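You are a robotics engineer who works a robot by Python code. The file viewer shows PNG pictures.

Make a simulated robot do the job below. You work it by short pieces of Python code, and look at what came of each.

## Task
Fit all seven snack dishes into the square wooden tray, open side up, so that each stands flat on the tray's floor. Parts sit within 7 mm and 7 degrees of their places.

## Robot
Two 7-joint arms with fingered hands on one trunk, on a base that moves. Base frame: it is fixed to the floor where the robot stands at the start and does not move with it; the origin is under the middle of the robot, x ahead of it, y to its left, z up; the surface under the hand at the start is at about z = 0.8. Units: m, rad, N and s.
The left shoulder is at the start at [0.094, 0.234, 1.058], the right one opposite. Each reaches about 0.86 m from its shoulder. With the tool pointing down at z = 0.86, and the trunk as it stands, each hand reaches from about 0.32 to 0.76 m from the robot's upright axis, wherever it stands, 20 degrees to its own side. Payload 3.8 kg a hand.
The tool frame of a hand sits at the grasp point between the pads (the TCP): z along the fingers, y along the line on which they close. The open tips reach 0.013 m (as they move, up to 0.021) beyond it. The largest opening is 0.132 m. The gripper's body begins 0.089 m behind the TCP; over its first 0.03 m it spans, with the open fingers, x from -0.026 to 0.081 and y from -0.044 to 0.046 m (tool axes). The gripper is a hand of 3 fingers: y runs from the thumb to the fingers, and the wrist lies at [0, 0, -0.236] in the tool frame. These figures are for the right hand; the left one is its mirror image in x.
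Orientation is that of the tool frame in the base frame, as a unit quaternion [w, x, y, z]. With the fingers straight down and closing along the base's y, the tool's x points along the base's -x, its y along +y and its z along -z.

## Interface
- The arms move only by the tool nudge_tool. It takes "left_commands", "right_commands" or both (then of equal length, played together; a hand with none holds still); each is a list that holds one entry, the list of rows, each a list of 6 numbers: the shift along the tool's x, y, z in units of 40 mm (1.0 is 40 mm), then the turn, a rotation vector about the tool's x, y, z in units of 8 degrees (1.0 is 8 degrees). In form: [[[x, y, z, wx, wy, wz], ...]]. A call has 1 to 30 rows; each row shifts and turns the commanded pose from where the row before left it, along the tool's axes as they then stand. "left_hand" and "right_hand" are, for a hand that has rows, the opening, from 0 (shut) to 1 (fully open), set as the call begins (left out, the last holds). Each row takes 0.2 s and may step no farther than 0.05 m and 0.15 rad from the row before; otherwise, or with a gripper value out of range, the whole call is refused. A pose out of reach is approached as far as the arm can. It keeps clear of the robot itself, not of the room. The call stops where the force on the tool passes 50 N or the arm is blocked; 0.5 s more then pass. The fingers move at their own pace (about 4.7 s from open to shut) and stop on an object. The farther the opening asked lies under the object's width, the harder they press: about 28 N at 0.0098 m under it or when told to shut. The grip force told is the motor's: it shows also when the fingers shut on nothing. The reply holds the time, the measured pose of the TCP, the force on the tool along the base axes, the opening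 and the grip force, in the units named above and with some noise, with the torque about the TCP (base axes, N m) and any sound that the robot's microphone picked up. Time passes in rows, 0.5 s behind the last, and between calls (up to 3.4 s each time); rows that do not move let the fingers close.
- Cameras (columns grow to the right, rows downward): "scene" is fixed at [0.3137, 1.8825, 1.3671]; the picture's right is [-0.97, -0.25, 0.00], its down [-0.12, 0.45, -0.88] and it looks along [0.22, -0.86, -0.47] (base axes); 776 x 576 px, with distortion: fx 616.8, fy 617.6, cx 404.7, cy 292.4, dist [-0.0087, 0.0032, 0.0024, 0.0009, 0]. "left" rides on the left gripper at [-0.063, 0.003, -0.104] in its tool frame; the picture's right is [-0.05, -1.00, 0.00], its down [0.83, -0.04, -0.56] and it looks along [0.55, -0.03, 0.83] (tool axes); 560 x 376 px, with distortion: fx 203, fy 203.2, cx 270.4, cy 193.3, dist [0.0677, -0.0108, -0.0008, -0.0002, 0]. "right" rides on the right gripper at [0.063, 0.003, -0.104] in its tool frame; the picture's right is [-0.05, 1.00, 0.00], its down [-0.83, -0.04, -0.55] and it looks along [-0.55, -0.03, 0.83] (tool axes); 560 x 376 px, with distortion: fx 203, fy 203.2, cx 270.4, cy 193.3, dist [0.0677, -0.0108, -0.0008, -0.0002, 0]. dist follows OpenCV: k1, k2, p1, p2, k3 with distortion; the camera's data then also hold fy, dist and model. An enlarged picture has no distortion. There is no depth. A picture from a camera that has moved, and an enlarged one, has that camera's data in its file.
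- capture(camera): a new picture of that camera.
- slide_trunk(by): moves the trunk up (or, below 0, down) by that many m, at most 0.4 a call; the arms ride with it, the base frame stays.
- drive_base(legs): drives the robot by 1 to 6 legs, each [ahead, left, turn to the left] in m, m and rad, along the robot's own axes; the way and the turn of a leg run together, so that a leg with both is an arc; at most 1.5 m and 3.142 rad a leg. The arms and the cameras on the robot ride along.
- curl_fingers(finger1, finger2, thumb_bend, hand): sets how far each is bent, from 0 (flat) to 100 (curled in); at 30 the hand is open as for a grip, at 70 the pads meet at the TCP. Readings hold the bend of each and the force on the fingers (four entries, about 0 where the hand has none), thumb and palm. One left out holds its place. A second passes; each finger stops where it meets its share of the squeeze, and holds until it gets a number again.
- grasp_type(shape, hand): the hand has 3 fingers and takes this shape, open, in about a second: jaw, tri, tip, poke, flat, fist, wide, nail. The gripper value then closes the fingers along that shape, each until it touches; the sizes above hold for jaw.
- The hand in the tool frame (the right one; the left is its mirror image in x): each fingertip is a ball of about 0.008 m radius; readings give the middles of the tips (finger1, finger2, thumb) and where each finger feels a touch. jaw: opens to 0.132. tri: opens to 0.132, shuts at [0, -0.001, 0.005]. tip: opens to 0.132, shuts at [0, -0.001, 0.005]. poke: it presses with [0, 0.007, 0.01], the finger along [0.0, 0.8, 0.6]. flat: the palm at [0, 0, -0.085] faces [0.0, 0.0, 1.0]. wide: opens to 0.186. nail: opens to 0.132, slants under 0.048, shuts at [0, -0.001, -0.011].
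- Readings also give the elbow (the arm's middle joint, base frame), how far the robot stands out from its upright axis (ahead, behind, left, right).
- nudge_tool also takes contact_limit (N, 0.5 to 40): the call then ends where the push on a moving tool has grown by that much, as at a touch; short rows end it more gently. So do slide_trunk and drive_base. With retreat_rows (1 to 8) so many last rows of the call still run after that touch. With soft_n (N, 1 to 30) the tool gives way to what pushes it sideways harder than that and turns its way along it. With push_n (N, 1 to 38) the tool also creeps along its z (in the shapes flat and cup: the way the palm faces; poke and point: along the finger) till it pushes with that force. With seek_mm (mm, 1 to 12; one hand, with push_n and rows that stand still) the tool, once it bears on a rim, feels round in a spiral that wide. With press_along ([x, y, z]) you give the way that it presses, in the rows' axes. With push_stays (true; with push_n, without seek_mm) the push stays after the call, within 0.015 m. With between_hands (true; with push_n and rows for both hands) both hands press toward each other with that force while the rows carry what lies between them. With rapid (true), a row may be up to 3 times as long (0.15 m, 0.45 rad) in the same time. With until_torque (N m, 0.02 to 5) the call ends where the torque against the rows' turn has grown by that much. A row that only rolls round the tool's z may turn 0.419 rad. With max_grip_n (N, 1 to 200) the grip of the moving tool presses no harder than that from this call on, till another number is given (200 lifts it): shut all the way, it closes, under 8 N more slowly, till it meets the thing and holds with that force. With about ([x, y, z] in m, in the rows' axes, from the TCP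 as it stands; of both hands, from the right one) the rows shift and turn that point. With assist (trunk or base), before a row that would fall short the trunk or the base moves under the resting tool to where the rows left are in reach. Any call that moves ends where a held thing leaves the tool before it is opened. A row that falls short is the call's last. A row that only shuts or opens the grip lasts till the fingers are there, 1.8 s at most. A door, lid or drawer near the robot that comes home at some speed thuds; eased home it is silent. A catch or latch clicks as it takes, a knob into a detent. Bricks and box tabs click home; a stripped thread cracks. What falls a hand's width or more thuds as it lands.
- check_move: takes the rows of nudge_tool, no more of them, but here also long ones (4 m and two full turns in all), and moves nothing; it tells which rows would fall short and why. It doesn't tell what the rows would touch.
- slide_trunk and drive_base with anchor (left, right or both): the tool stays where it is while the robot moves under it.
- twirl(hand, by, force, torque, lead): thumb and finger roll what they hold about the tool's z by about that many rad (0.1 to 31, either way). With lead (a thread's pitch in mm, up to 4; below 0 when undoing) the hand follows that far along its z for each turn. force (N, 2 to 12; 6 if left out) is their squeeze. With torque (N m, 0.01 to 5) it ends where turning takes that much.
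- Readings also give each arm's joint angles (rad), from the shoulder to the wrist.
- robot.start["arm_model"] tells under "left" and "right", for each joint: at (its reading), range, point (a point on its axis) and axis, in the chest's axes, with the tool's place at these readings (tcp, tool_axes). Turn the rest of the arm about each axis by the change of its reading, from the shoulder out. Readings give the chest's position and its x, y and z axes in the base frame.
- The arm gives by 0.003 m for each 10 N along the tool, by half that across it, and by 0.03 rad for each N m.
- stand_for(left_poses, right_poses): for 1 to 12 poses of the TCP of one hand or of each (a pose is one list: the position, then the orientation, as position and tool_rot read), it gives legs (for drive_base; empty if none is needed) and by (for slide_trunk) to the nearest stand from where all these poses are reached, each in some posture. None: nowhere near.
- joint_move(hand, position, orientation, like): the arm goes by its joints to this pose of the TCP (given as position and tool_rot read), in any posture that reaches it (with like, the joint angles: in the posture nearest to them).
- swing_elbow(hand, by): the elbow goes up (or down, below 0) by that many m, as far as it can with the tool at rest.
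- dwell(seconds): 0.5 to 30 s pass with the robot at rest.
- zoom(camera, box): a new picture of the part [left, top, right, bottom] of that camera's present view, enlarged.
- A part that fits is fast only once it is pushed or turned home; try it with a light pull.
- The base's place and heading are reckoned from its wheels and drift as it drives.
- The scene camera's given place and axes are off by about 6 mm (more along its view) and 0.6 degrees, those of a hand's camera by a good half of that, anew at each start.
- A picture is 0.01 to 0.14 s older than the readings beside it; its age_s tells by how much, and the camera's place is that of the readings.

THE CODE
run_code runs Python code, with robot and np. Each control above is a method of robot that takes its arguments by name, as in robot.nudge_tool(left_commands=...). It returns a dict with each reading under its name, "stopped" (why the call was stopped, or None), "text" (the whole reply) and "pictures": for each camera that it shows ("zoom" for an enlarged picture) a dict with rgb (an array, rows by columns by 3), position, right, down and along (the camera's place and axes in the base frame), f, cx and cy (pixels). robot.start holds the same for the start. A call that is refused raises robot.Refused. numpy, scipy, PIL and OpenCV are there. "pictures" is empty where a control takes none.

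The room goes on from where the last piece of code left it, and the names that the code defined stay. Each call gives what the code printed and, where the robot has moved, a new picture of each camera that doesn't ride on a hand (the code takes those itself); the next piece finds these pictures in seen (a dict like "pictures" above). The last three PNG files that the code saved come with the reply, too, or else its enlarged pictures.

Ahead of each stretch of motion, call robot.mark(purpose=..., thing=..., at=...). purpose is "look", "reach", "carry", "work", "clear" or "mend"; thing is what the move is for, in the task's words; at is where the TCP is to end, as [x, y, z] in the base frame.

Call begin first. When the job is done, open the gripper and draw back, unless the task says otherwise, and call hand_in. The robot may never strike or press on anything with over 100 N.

Request:
begin()

```text
The code runs in /workdir/runs/start0.
time: 0.0
left_position: [0.5481, 0.1841, 1.0084]
left_tool_rot: [0.0, -0.001, 1.0, 0.0]
left_wrist_force: [-0.6, 0.0, 0.1]
left_ft_torque: [-0.01, -0.01, -0.02]
left_width: 0.1317
left_gripper_force: 0.1
left_shape: jaw
left_bend: [30.0, 30.0, 30.0]
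left_finger forces: [0.0, 0.0, 0.0, 0.1, 0.0, 0.0]
left_fingertips: [[-0.0123, 0.074, 0.0054], [0.0119, 0.0733, 0.0052], [0.0, -0.0752, 0.0039]]
left_joint angles: [2.133, 1.093, -1.061, 1.503, -1.372, 1.925, -0.616]
left_elbow: [0.3609, 0.3918, 1.1354]
right_position: [0.4788, -0.1658, 1.0646]
right_tool_rot: [0.001, 0.0, 1.0, 0.0]
right_wrist_force: [0.8, 0.7, 0.1]
right_ft_torque: [-0.01, -0.02, 0.0]
right_width: 0.1321
right_gripper_force: 0.1
right_shape: jaw
right_bend: [30.0, 30.0, 30.0]
right_finger forces: [0.1, 0.0, 0.1, 0.0, 0.0, 0.0]
right_fingertips: [[0.0112, 0.0746, 0.005], [-0.0123, 0.0737, 0.0046], [-0.0007, -0.0748, 0.0036]]
right_joint angles: [2.238, 1.138, -0.997, 1.679, 1.943, -2.011, -0.394]
right_elbow: [0.3496, -0.4012, 1.1669]
trunk travel left (down, up): [-0.351, 0.131]
robot x, y, heading: [-0.0002, -0.0023, 0.003]
stands out: [0.635, 0.28, 0.467, 0.473]
chest position: [0.0463, 0.0, 1.0504]
chest axes: [[0.8747, 0.0, -0.4846], [0.0, 1.0, 0.0], [0.4846, 0.0, 0.8747]]
at 0 s; pictures: scene
```

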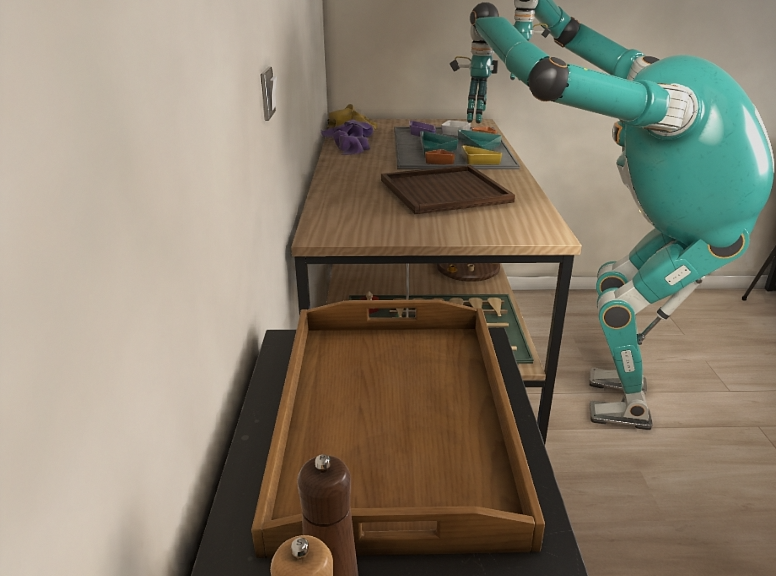

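```python
from PIL import Image
import cv2
def save(p,name,scale=1):
    im=Image.fromarray(p['rgb'] if isinstance(p,dict) else p)
    if scale!=1: im=im.resize((int(im.width*scale),int(im.height*scale)),Image.LANCZOS)
    im.save(name)
z=robot.zoom(camera='scene',box=[370,105,540,225]); Z0=z['pictures']['zoom']; save(Z0,'z0.png')
print({k:v for k,v in Z0.items() if k!='rgb'}, Z0['rgb'].shape)
L0=robot.capture(camera='left')['pictures']['left']; save(L0,'l0.png',2)
R0=robot.capture(camera='right')['pictures']['right']; save(R0,'r0.png',2)
print({k:v for k,v in L0.items() if k!='rgb'})
print({k:v for k,v in R0.items() if k!='rgb'})
print(robot.start.keys()); print(robot.start['arm_model'])
```

```text
{'position': array([0.3137, 1.8825, 1.3671]), 'right': array([-0.9682, -0.2503,  0.    ]), 'down': array([-0.1167,  0.4515, -0.8846]), 'along': array([ 0.2214, -0.8564, -0.4663]), 'f': 2809.6, 'cx': 158.6, 'cy': 869.9, 'age_s': 0.115} (577, 776, 3)
{'position': array([0.6119, 0.1884, 1.1125]), 'right': array([ 5.220e-02, -9.986e-01, -7.000e-04]), 'down': array([-0.8311, -0.0438,  0.5545]), 'along': array([-0.5538, -0.0283, -0.8322]), 'f': 203.0, 'cx': 270.4, 'cy': 193.3, 'fy': 203.2, 'dist': array([ 0.0677, -0.0108, -0.0008, -0.0002,  0.    ]), 'model': 'radial', 'age_s': 0.025}
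{'position': array([ 0.4144, -0.163 ,  1.1685]), 'right': array([ 5.170e-02,  9.986e-01, -5.000e-04]), 'down': array([ 0.8299, -0.0428,  0.5563]), 'along': array([ 0.5555, -0.0292, -0.8309]), 'f': 203.0, 'cx': 270.4, 'cy': 193.3, 'fy': 203.2, 'dist': array([ 0.0677, -0.0108, -0.0008, -0.0002,  0.    ]), 'model': 'radial', 'age_s': 0.037}
dict_keys(['stopped', 'text', 'time', 'left_position', 'left_tool_rot', 'left_wrist_force', 'left_ft_torque', 'left_width', 'left_gripper_force', 'left_shape', 'left_bend', 'left_finger forces', 'left_fingertips', 'left_joint angles', 'left_elbow', 'right_position', 'right_tool_rot', 'right_wrist_force', 'right_ft_torque', 'right_width', 'right_gripper_force', 'right_shape', 'right_bend', 'right_finger forces', 'right_fingertips', 'right_joint angles', 'right_elbow', 'trunk travel left (down, up)', 'robot x, y, heading', 'stands out', 'chest position', 'chest axes', 'pictures', 'arm_model'])
{'left': {'at': [2.13192, 1.09327, -1.06081, 1.50325, -1.37183, 1.9258, -0.61662], 'range': [[-1.15192, 2.96706], [-0.40143, 2.56563], [-2.56563, 2.56563], [0.03491, 2.51327], [-2.86234, 2.86234], [-2.00713, 2.00713], [-3.00197, 3.00197]], 'point': [[0.02, 0.1739, 0.0], [0.0373, 0.2337, 0.0299], [0.0947, 0.2889, 0.0847], [0.2366, 0.3938, 0.2284], [0.2828, 0.3394, 0.2981], [0.3448, 0.1847, 0.4129], [0.3714, 0.1847, 0.3648]], 'axis': [[0.0, -0.9553, -0.2955], [-0.5322, -0.2502, 0.8088], [-0.5939, -0.5705, -0.5673], [0.759, -0.1635, -0.6302], [-0.3063, 0.7645, -0.5672], [0.7133, 0.5789, 0.3951], [-0.4846, 0.0001, 0.8747]], 'slides': [False, False, False, False, False, False, False], 'tcp': [0.4593, 0.1847, 0.2062], 'tool_axes': [[-0.8747, -0.0007, -0.4846], [-0.0006, 1.0, -0.0004], [0.4846, -0.0001, -0.8747]]}, 'right': {'at': [2.23681, 1.13883, -0.99658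, 1.67936, 1.94325, -2.0101, -0.39479], 'range': [[-1.15192, 2.96706], [-0.40143, 2.56563], [-2.56563, 2.56563], [0.03491, 2.51327], [-2.86234, 2.86234], [-2.00713, 2.00713], [-3.00197, 3.00197]], 'point': [[0.02, -0.1739, 0.0], [0.036, -0.2332, 0.0315], [0.0869, -0.2901, 0.0909], [0.2101, -0.3999, 0.2476], [0.2353, -0.3352, 0.3192], [0.2551, -0.1661, 0.4286], [0.2818, -0.1661, 0.3805]], 'axis': [[0.0, -0.9553, 0.2955], [0.6178, -0.2324, -0.7512], [0.5256, -0.5886, 0.6143], [-0.8364, -0.2255, 0.4996], [0.0977, 0.8356, 0.5406], [0.8068, -0.3846, 0.4486], [0.4859, -0.0002, -0.874]], 'slides': [False, False, False, False, False, False, False], 'tcp': [0.37, -0.1662, 0.222], 'tool_axes': [[-0.874, 0.0, -0.4859], [0.0001, 1.0, -0.0002], [0.4859, -0.0002, -0.874]]}}
at 0 s; pictures: z0.png, l0.png, r0.png
```

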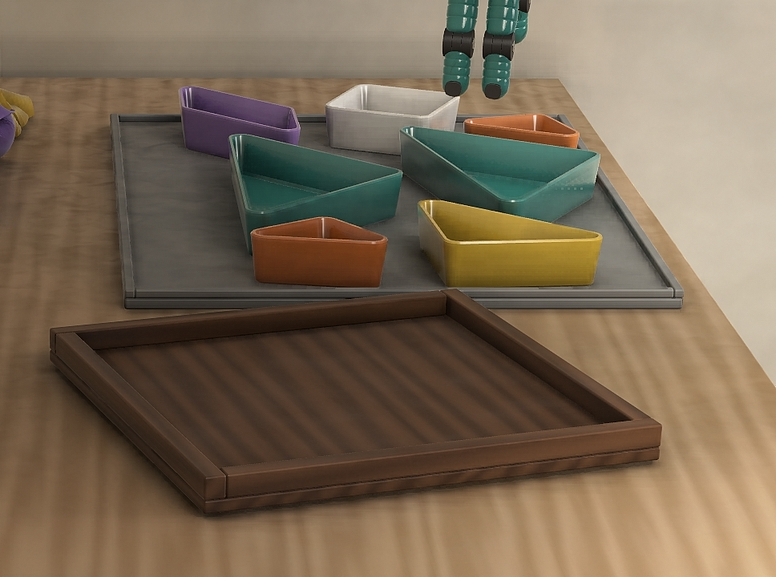

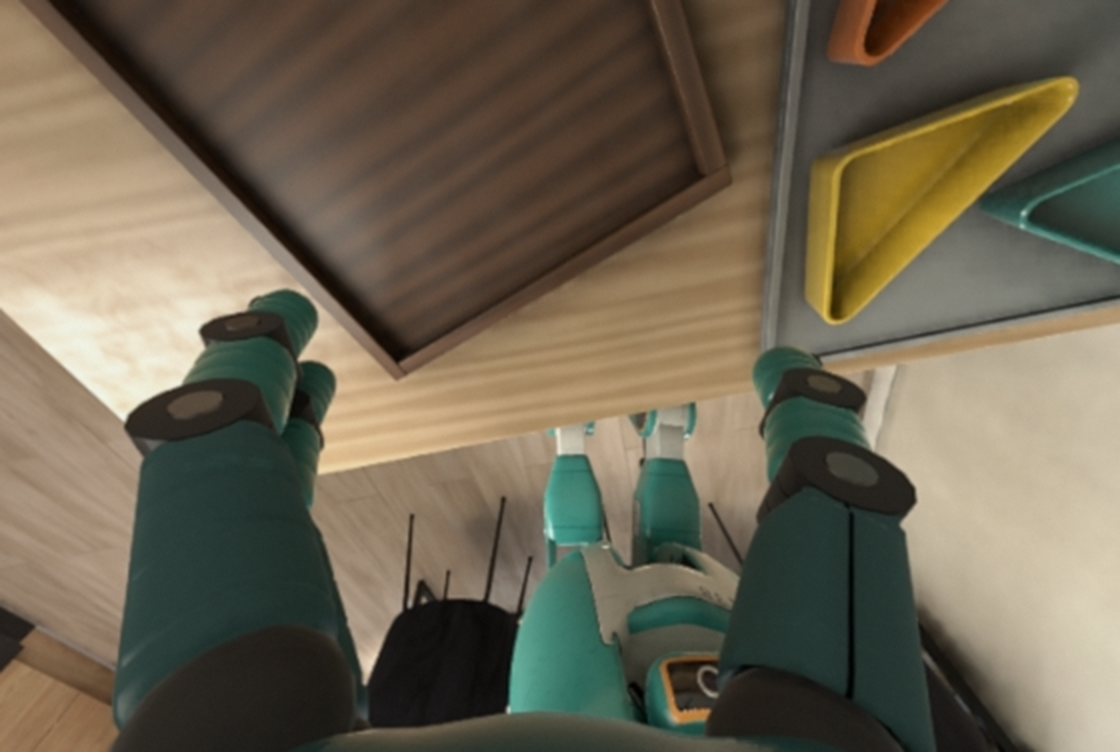

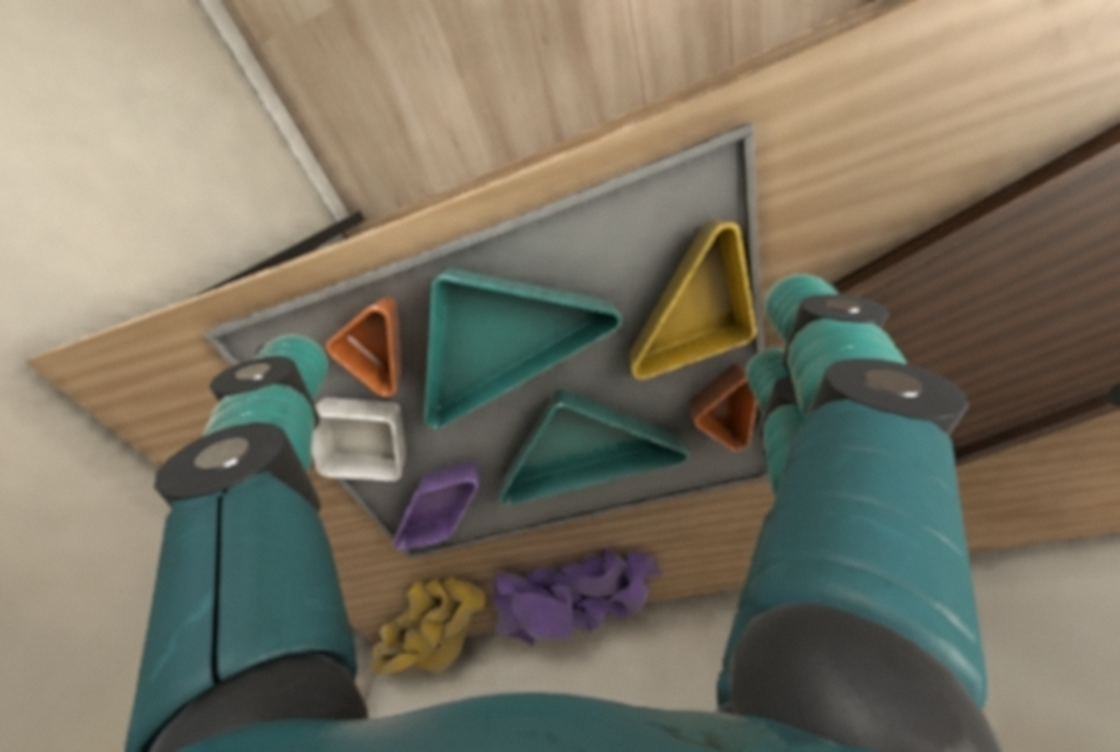

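```python
def Z(cam,box,name=None):
    p=robot.zoom(camera=cam,box=list(box))['pictures']['zoom']
    if name: save(p,name)
    return p
RA=Z('right',[150,125,290,285],'ra.png')
RB=Z('right',[240,100,400,260],'rb.png')
RC=Z('right',[140,90,400,285],'rc.png')
for p in (RA,RB,RC): print({k:v for k,v in p.items() if k!='rgb'},p['rgb'].shape)
```

```text
{'position': array([ 0.4144, -0.163 ,  1.1685]), 'right': array([ 5.170e-02,  9.986e-01, -5.000e-04]), 'down': array([ 0.8299, -0.0428,  0.5563]), 'along': array([ 0.5555, -0.0292, -0.8309]), 'f': 482.2, 'cx': 396.5, 'cy': 160.6, 'age_s': 0.037} (375, 560, 3)
{'position': array([ 0.4144, -0.163 ,  1.1685]), 'right': array([ 5.170e-02,  9.986e-01, -5.000e-04]), 'down': array([ 0.8299, -0.0428,  0.5563]), 'along': array([ 0.5555, -0.0292, -0.8309]), 'f': 482.7, 'cx': 165.6, 'cy': 218.1, 'age_s': 0.037} (375, 560, 3)
{'position': array([ 0.4144, -0.163 ,  1.1685]), 'right': array([ 5.170e-02,  9.986e-01, -5.000e-04]), 'down': array([ 0.8299, -0.0428,  0.5563]), 'along': array([ 0.5555, -0.0292, -0.8309]), 'f': 397.1, 'cx': 280.5, 'cy': 198.3, 'age_s': 0.037} (375, 560, 3)
at 0 s; pictures: ra.png, rb.png, rc.png
```

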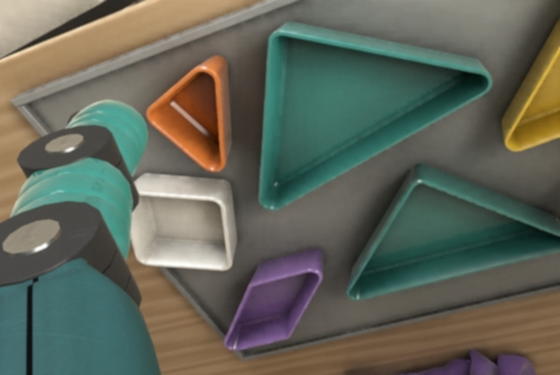

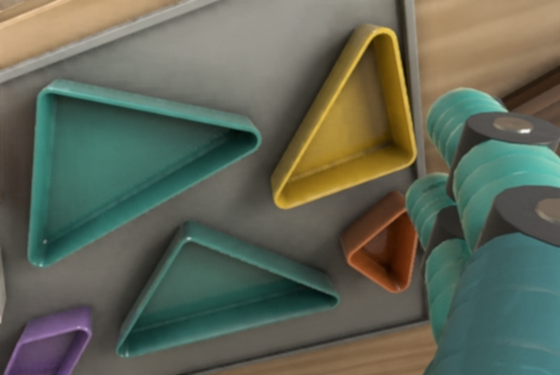

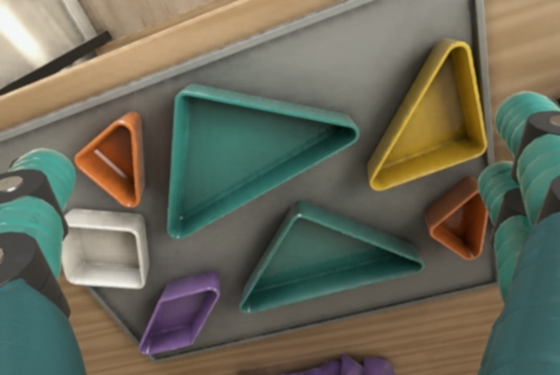

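```python
import time, pickle
from scipy.spatial.transform import Rotation as Rot
def camR(p):
    R=np.array([p['right'],p['down'],p['along']],float)
    U,S,Vt=np.linalg.svd(R); return U@Vt
def proj(p,X):
    X=np.atleast_2d(X); c=(X-p['position'])@camR(p).T
    x=c[:,0]/c[:,2]; y=c[:,1]/c[:,2]
    if 'dist' in p:
        k1,k2,p1,p2,k3=p['dist']; r2=x*x+y*y; g=1+k1*r2+k2*r2**2+k3*r2**3
        x,y=x*g+2*p1*x*y+p2*(r2+2*x*x), y*g+p1*(r2+2*y*y)+2*p2*x*y
    return np.c_[p['f']*x+p['cx'],p.get('fy',p['f'])*y+p['cy']]
def ray(p,uv):
    uv=np.atleast_2d(np.array(uv,float))
    if 'dist' in p:
        K=np.array([[p['f'],0,p['cx']],[0,p['fy'],p['cy']],[0,0,1]])
        xy=cv2.undistortPoints(uv.reshape(-1,1,2),K,np.array(p['dist'])).reshape(-1,2)
    else: xy=(uv-[p['cx'],p['cy']])/p['f']
    d=np.c_[xy,np.ones(len(xy))]@camR(p)
    return d/np.linalg.norm(d,axis=1)[:,None]
def unproj(p,uv,z):
    d=ray(p,uv); t=(z-p['position'][2])/d[:,2]
    return p['position']+d*t[:,None]
def mosaic(cam,box,k):
    W,H=(776,576) if cam=='scene' else (560,376)
    tw,th=W/k,H/k
    nx=max(1,int(np.ceil((box[2]-box[0]-tw)/(tw*0.85)))+1); ny=max(1,int(np.ceil((box[3]-box[1]-th)/(th*0.85)))+1)
    tiles=[]
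    for x0 in np.linspace(box[0],max(box[0],box[2]-tw),nx):
        for y0 in np.linspace(box[1],max(box[1],box[3]-th),ny):
            b=[int(round(x0)),int(round(y0)),min(W,int(round(x0+tw))),min(H,int(round(y0+th)))]
            tiles.append(Z(cam,b))
    f=np.median([t['f'] for t in tiles])
    lo=np.min([[-t['cx']/t['f'],-t['cy']/t['f']] for t in tiles],0); hi=np.max([[(t['rgb'].shape[1]-t['cx'])/t['f'],(t['rgb'].shape[0]-t['cy'])/t['f']] for t in tiles],0)
    cx,cy=-lo*f; w,h=((hi-lo)*f).astype(int)
    acc=np.zeros((h,w,3),np.float32); ws=np.zeros((h,w),np.float32)
    for t in tiles:
        s=f/t['f']; M=np.array([[s,0,cx-s*t['cx']],[0,s,cy-s*t['cy']]])
        hh,ww=t['rgb'].shape[:2]
        wt=np.minimum.outer(np.minimum(np.arange(hh),np.arange(hh)[::-1]),np.minimum(np.arange(ww),np.arange(ww)[::-1])).clip(0,30).astype(np.float32)
        a=cv2.warpAffine(t['rgb'].astype(np.float32),M,(w,h),flags=cv2.INTER_CUBIC,borderMode=cv2.BORDER_REPLICATE); b=cv2.warpAffine(wt,M,(w,h))
        acc+=a*b[...,None]; ws+=b
    out={kk:np.mean([t[kk] for t in tiles],0) for kk in ('position','right','down','along')}
    out.update(f=f,cx=cx,cy=cy,rgb=(acc/np.maximum(ws,1e-6)[...,None]).clip(0,255).astype(np.uint8),cam=cam)
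    return out
t=time.time()
MS=mosaic('scene',[372,108,535,222],6); print(time.time()-t)
MR=mosaic('right',[95,55,560,290],4); print(time.time()-t)
ML=mosaic('left',[0,0,560,200],3); print(time.time()-t)
save(MS,'ms.png'); save(MR,'mr.png'); save(ML,'ml.png')
for m in (MS,MR,ML): print(m['rgb'].shape,m['f'],m['cx'],m['cy'],m['position'])
```

```text
2.743781566619873
6.971664190292358
9.689318895339966
(685, 980, 3) 3697.8 197.2 1107.6585449033728 [0.3137 1.8825 1.3671]
(937, 1804, 3) 824.3 694.7254003178095 549.734112775545 [ 0.4144 -0.163   1.1685]
(592, 1642, 3) 630.0999999999999 794.9138813801876 572.029026128266 [0.6119 0.1884 1.1125]
at 0 s; pictures: ms.png, mr.png, ml.png
```

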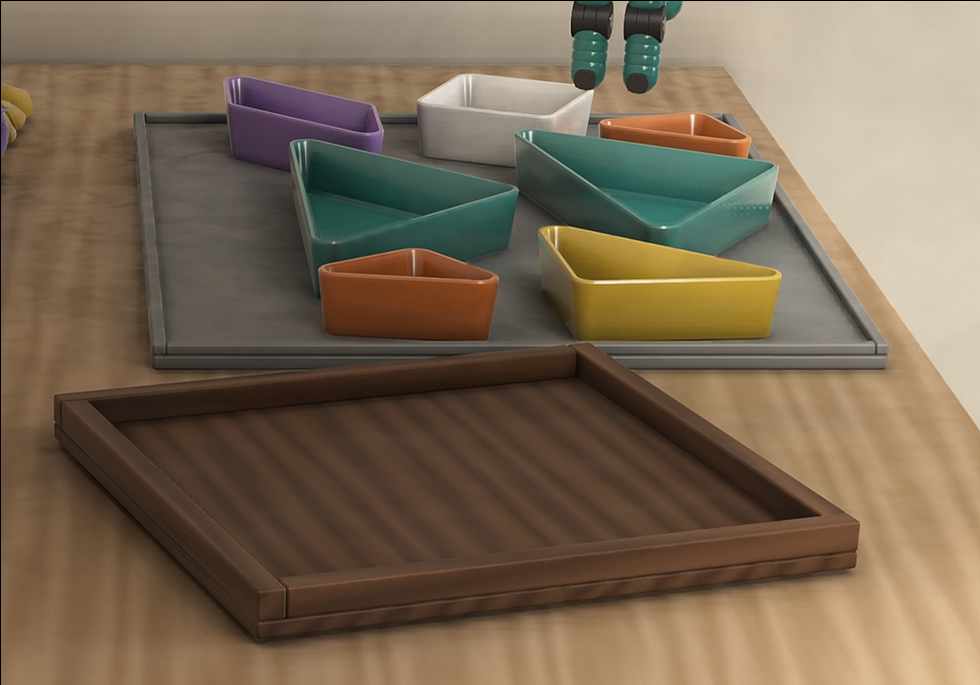

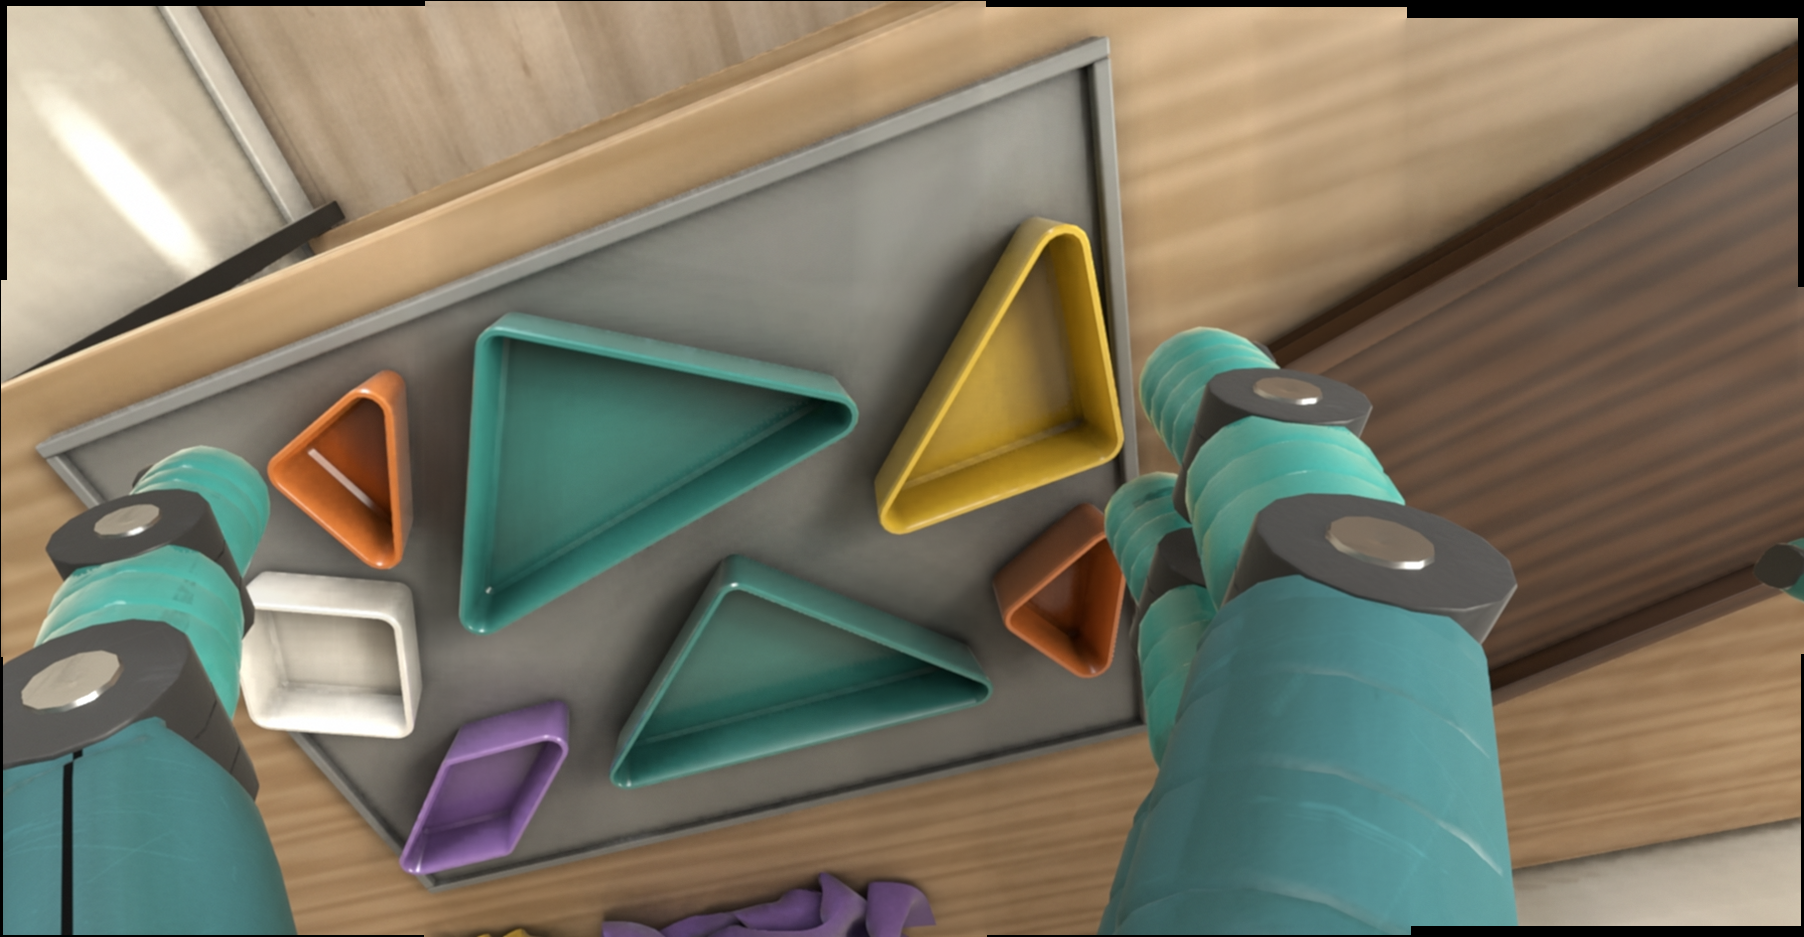

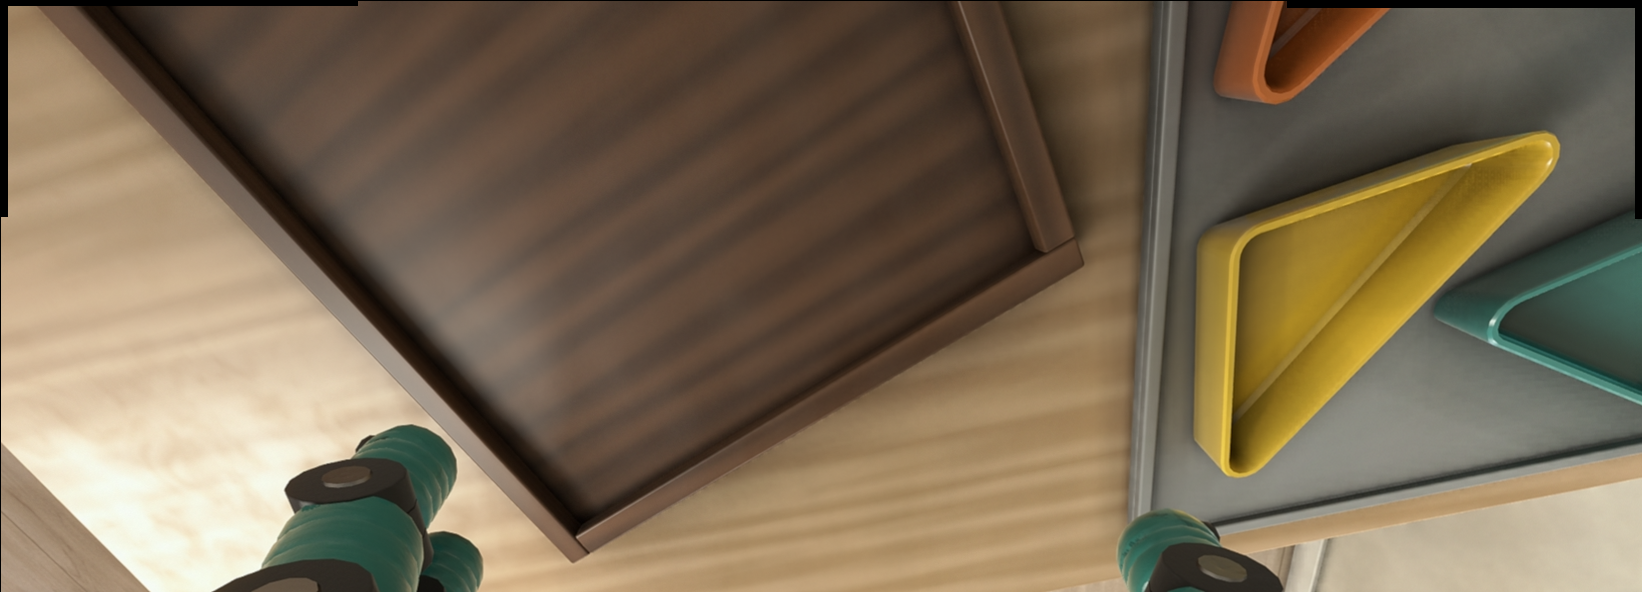

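```python
def tri(obs):
    A=np.zeros((3,3)); b=np.zeros(3); L=[]
    for p,uv in obs:
        d=ray(p,uv)[0]; M=np.eye(3)-np.outer(d,d); A+=M; b+=M@p['position']; L.append((M,p['position']))
    X=np.linalg.solve(A,b); return X.round(4),[round(np.linalg.norm(M@(X-o))*1000,1) for M,o in L]
print(tri([(MR,(1075,226)),(ML,(1238,475))]),tri([(MS,(780,272)),(MR,(1075,226)),(ML,(1238,475))]))
print(tri([(MR,(1118,455)),(ML,(1240,233))]),tri([(MS,(577,283)),(MR,(1118,455)),(ML,(1240,233))]))
print(tri([(MR,(890,530)),(ML,(1555,140))]),tri([(MS,(541,228)),(MR,(890,530)),(ML,(1555,140))]))
print('grey',tri([(MS,(887,345)),(MR,(1108,38))]),tri([(MS,(134,113)),(MR,(431,889))]))
print('tray',tri([(MS,(859,521)),(ML,(574,562))]),tri([(MS,(590,343)),(ML,(1084,264))]))
def topview(p,z,xr,yr,res=0.0005):
    xs=np.arange(xr[1],xr[0],-res); ys=np.arange(yr[1],yr[0],-res)
    Y,X=np.meshgrid(ys,xs)
    uv=proj(p,np.c_[X.ravel(),Y.ravel(),np.full(X.size,z)]).astype(np.float32)
    return cv2.remap(p['rgb'],uv[:,0].reshape(X.shape),uv[:,1].reshape(X.shape),cv2.INTER_CUBIC)
def grid(im,xr,yr,res=0.0005,step=0.05):
    im=im.copy()
    for x in np.arange(np.ceil(xr[0]/step)*step,xr[1],step):
        r=int(round((xr[1]-x)/res)); cv2.putText(im,'%.2f'%x,(2,r),0,0.45,(255,255,255),1)
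        for y in np.arange(np.ceil(yr[0]/step)*step,yr[1],step):
            c=int(round((yr[1]-y)/res)); cv2.drawMarker(im,(c,r),(255,255,255),0,7,1)
    for y in np.arange(np.ceil(yr[0]/step)*step,yr[1],step):
        c=int(round((yr[1]-y)/res)); cv2.putText(im,'%.2f'%y,(c-15,12),0,0.45,(255,255,255),1)
    return im
```

```text
(array([ 0.4952, -0.0243,  0.8414]), [np.float64(2.1), np.float64(2.1)]) (array([ 0.4955, -0.0247,  0.8512]), [np.float64(6.5), np.float64(4.9), np.float64(6.9)])
(array([0.5944, 0.0168, 0.8386]), [np.float64(0.7), np.float64(0.7)]) (array([0.5935, 0.0164, 0.8491]), [np.float64(7.0), np.float64(5.9), np.float64(6.0)])
(array([ 0.629 , -0.0819,  0.8392]), [np.float64(0.8), np.float64(0.8)]) (array([ 0.6277, -0.0806,  0.8499]), [np.float64(8.4), np.float64(6.3), np.float64(6.4)])
grey (array([ 0.4356, -0.0177,  0.8255]), [np.float64(1.9), np.float64(1.9)]) (array([ 0.9326, -0.3765,  0.8278]), [np.float64(11.2), np.float64(11.2)])
tray (array([0.4243, 0.2951, 0.834 ]), [np.float64(2.1), np.float64(2.1)]) (array([0.5798, 0.0738, 0.8417]), [np.float64(1.8), np.float64(1.8)])
at 0 s; pictures: none, as the robot has not moved
```

```python
xr=(0.3,0.95); yr=(-0.55,0.1)
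save(grid(topview(MR,0.84,xr,yr),xr,yr),'t1.png')
xr=(0.35,0.9); yr=(-0.15,0.55)
save(grid(topview(ML,0.822,xr,yr),xr,yr),'t2.png')
save(grid(topview(MS,0.84,xr,yr),xr,yr),'t3.png')
```

```text
at 0 s; pictures: t1.png, t2.png, t3.png
```

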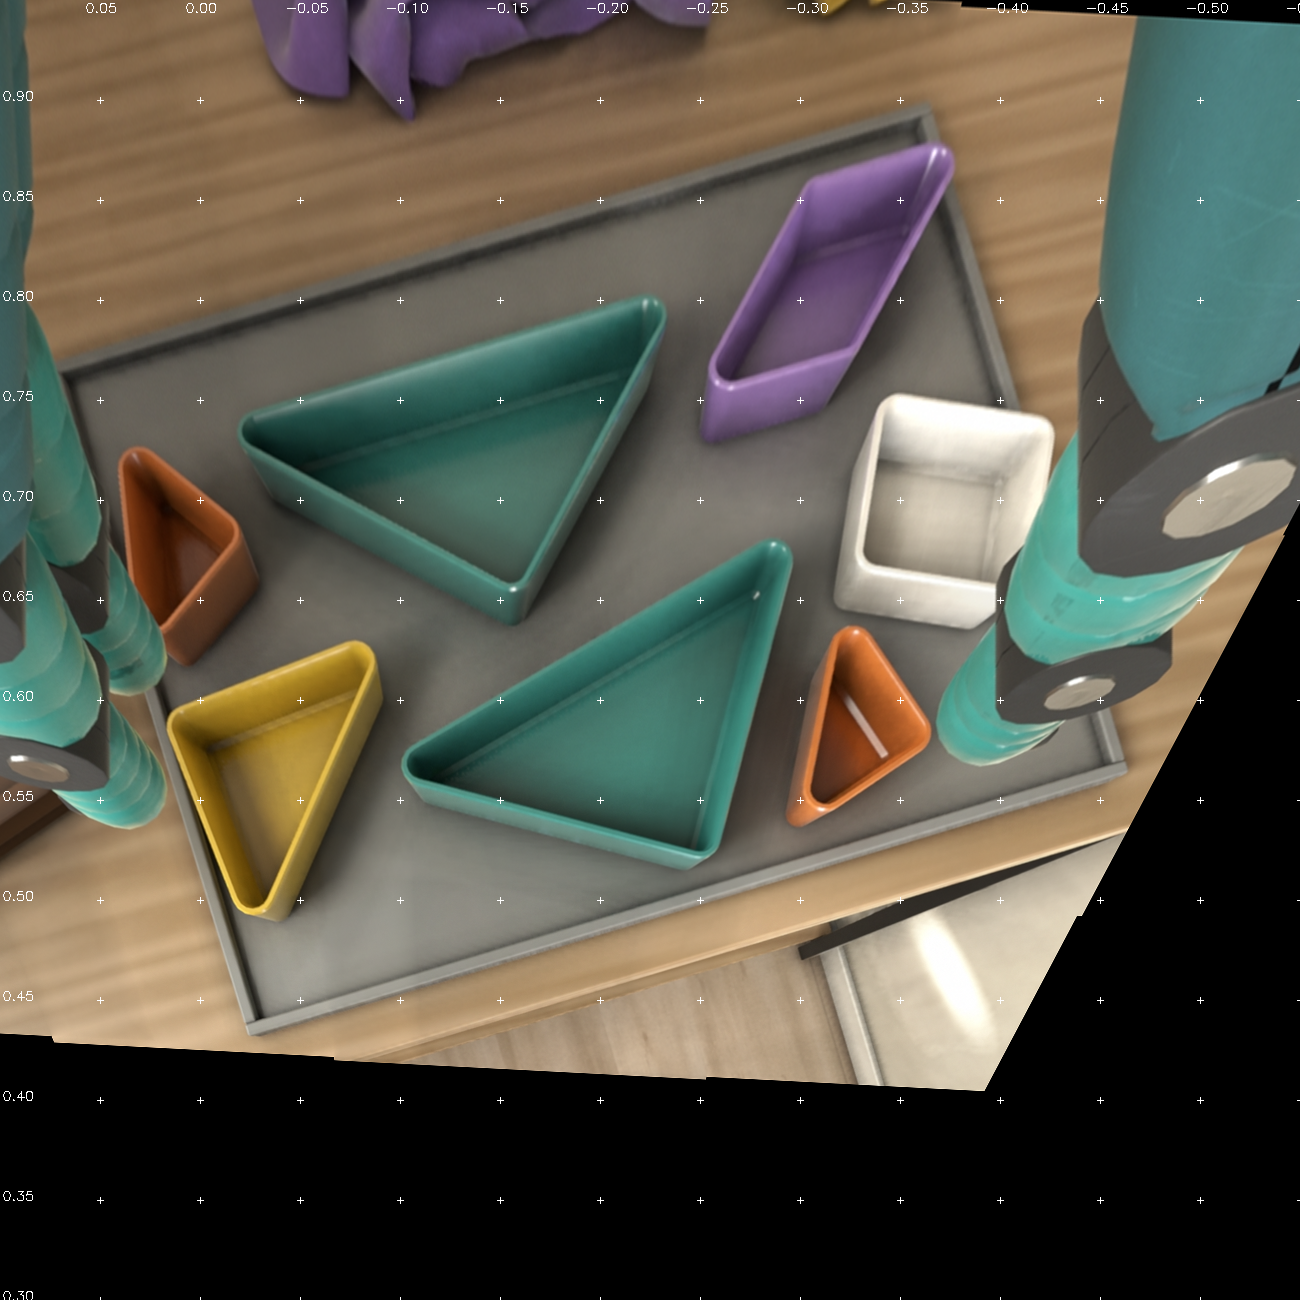

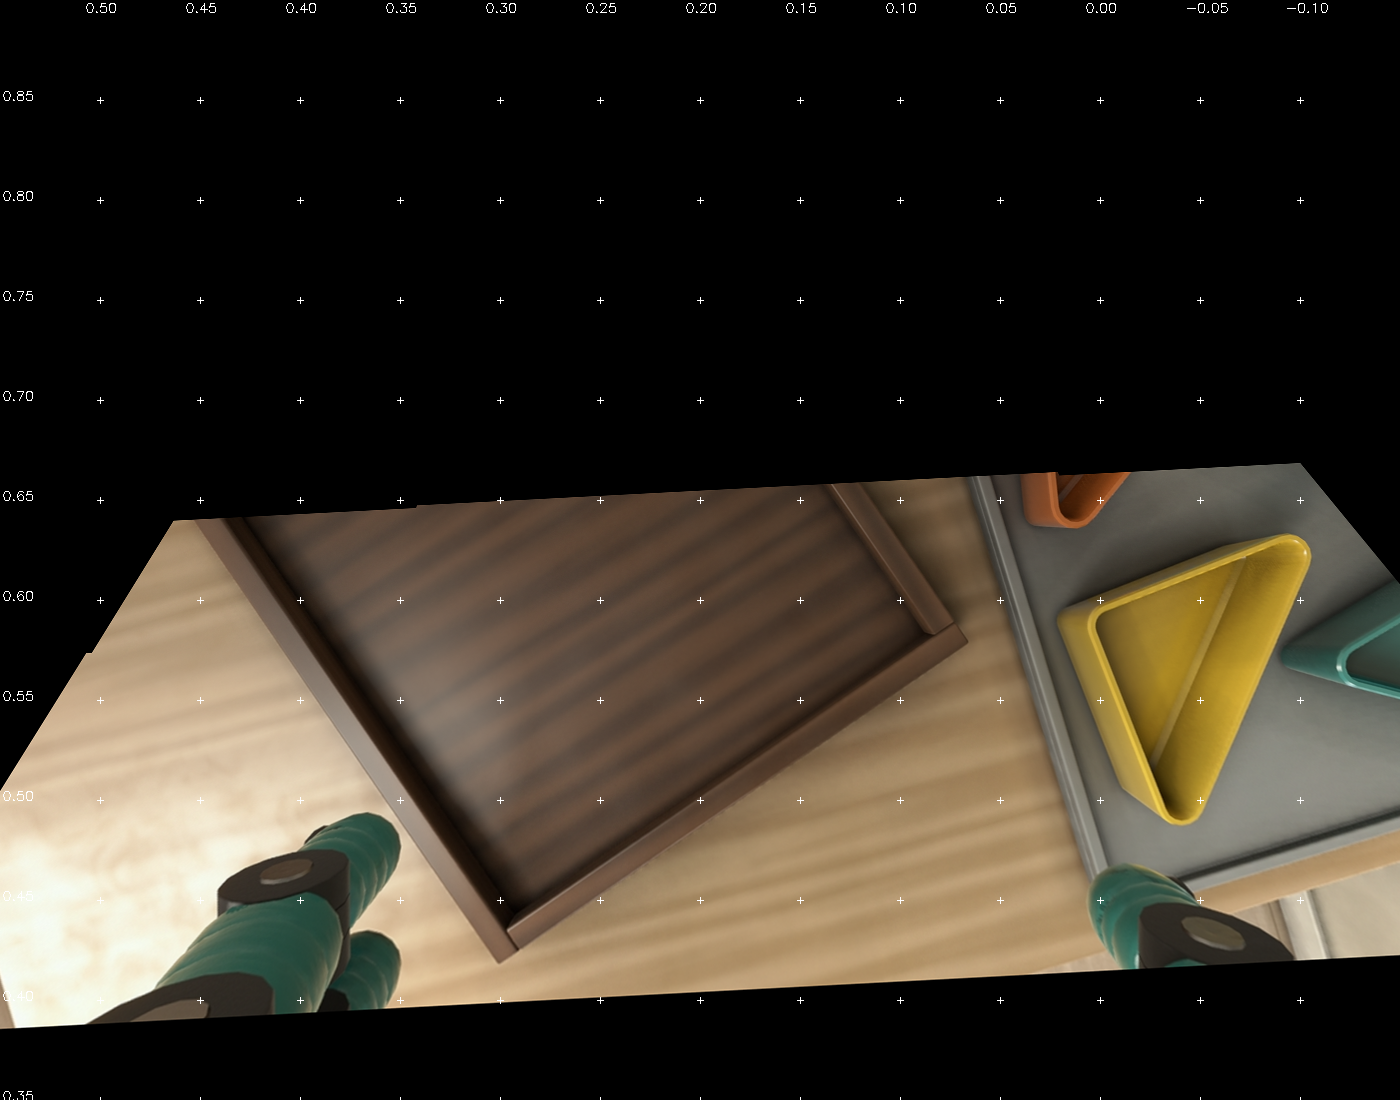

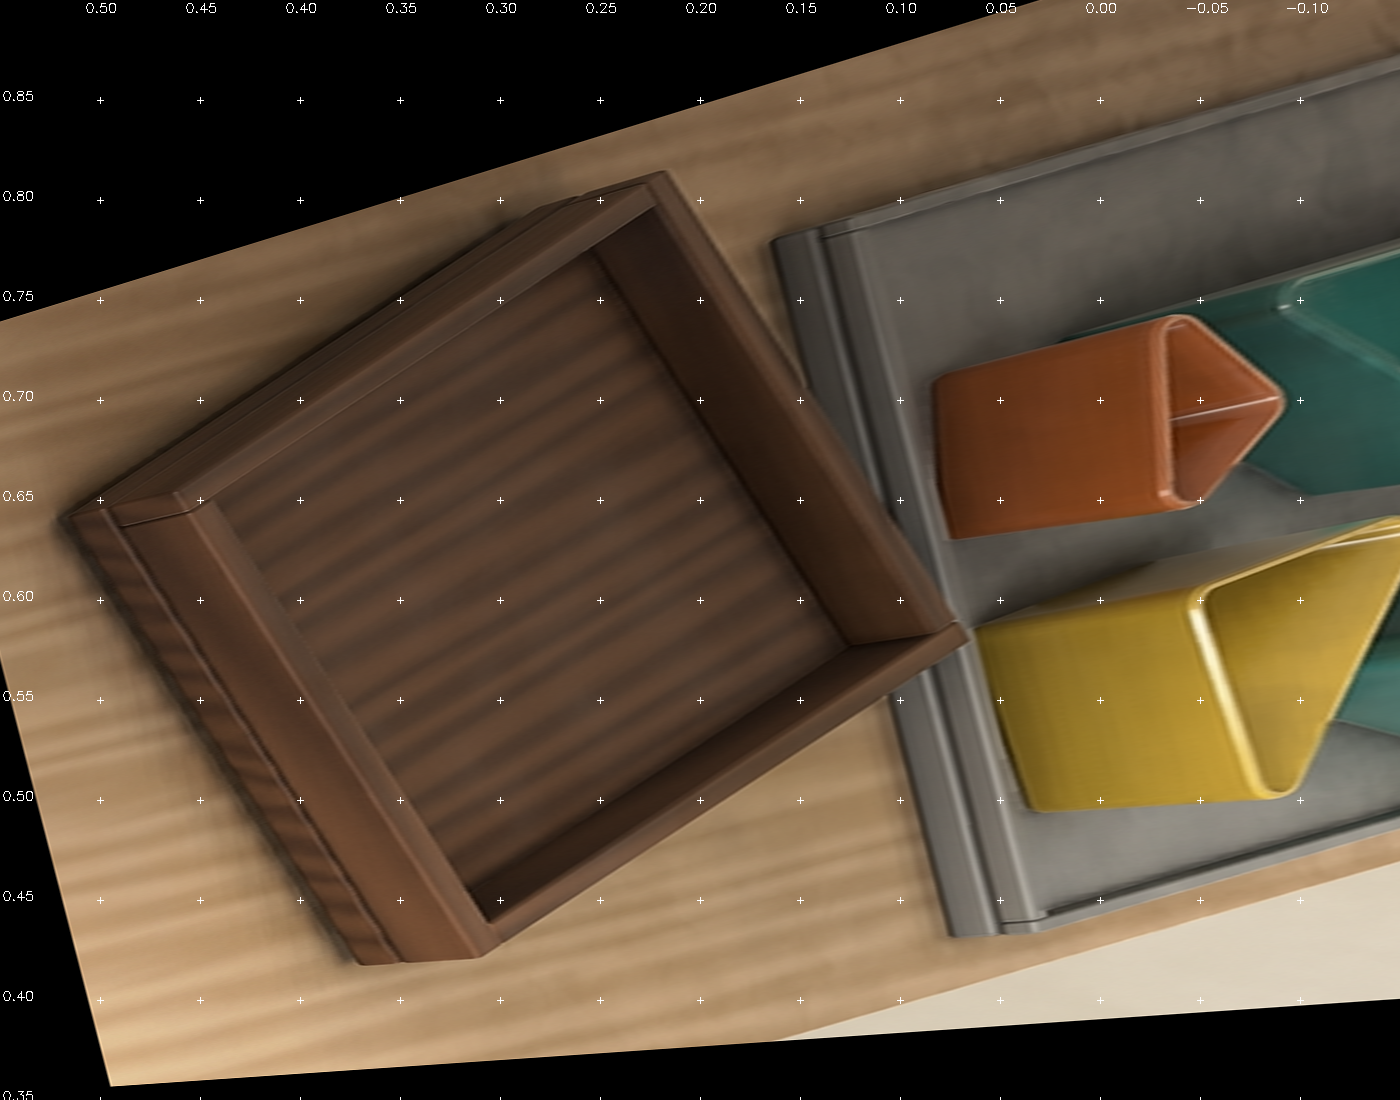

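```python
MLy=mosaic('left',[330,0,560,180],6); save(MLy,'a.png')
p=Z('scene',[420,20,560,130]); save(p,'b.png',1.5)
p=Z('scene',[420,150,776,450]); save(p,'c.png',1.5)
```

```text
at 0 s; pictures: a.png, b.png, c.png
```

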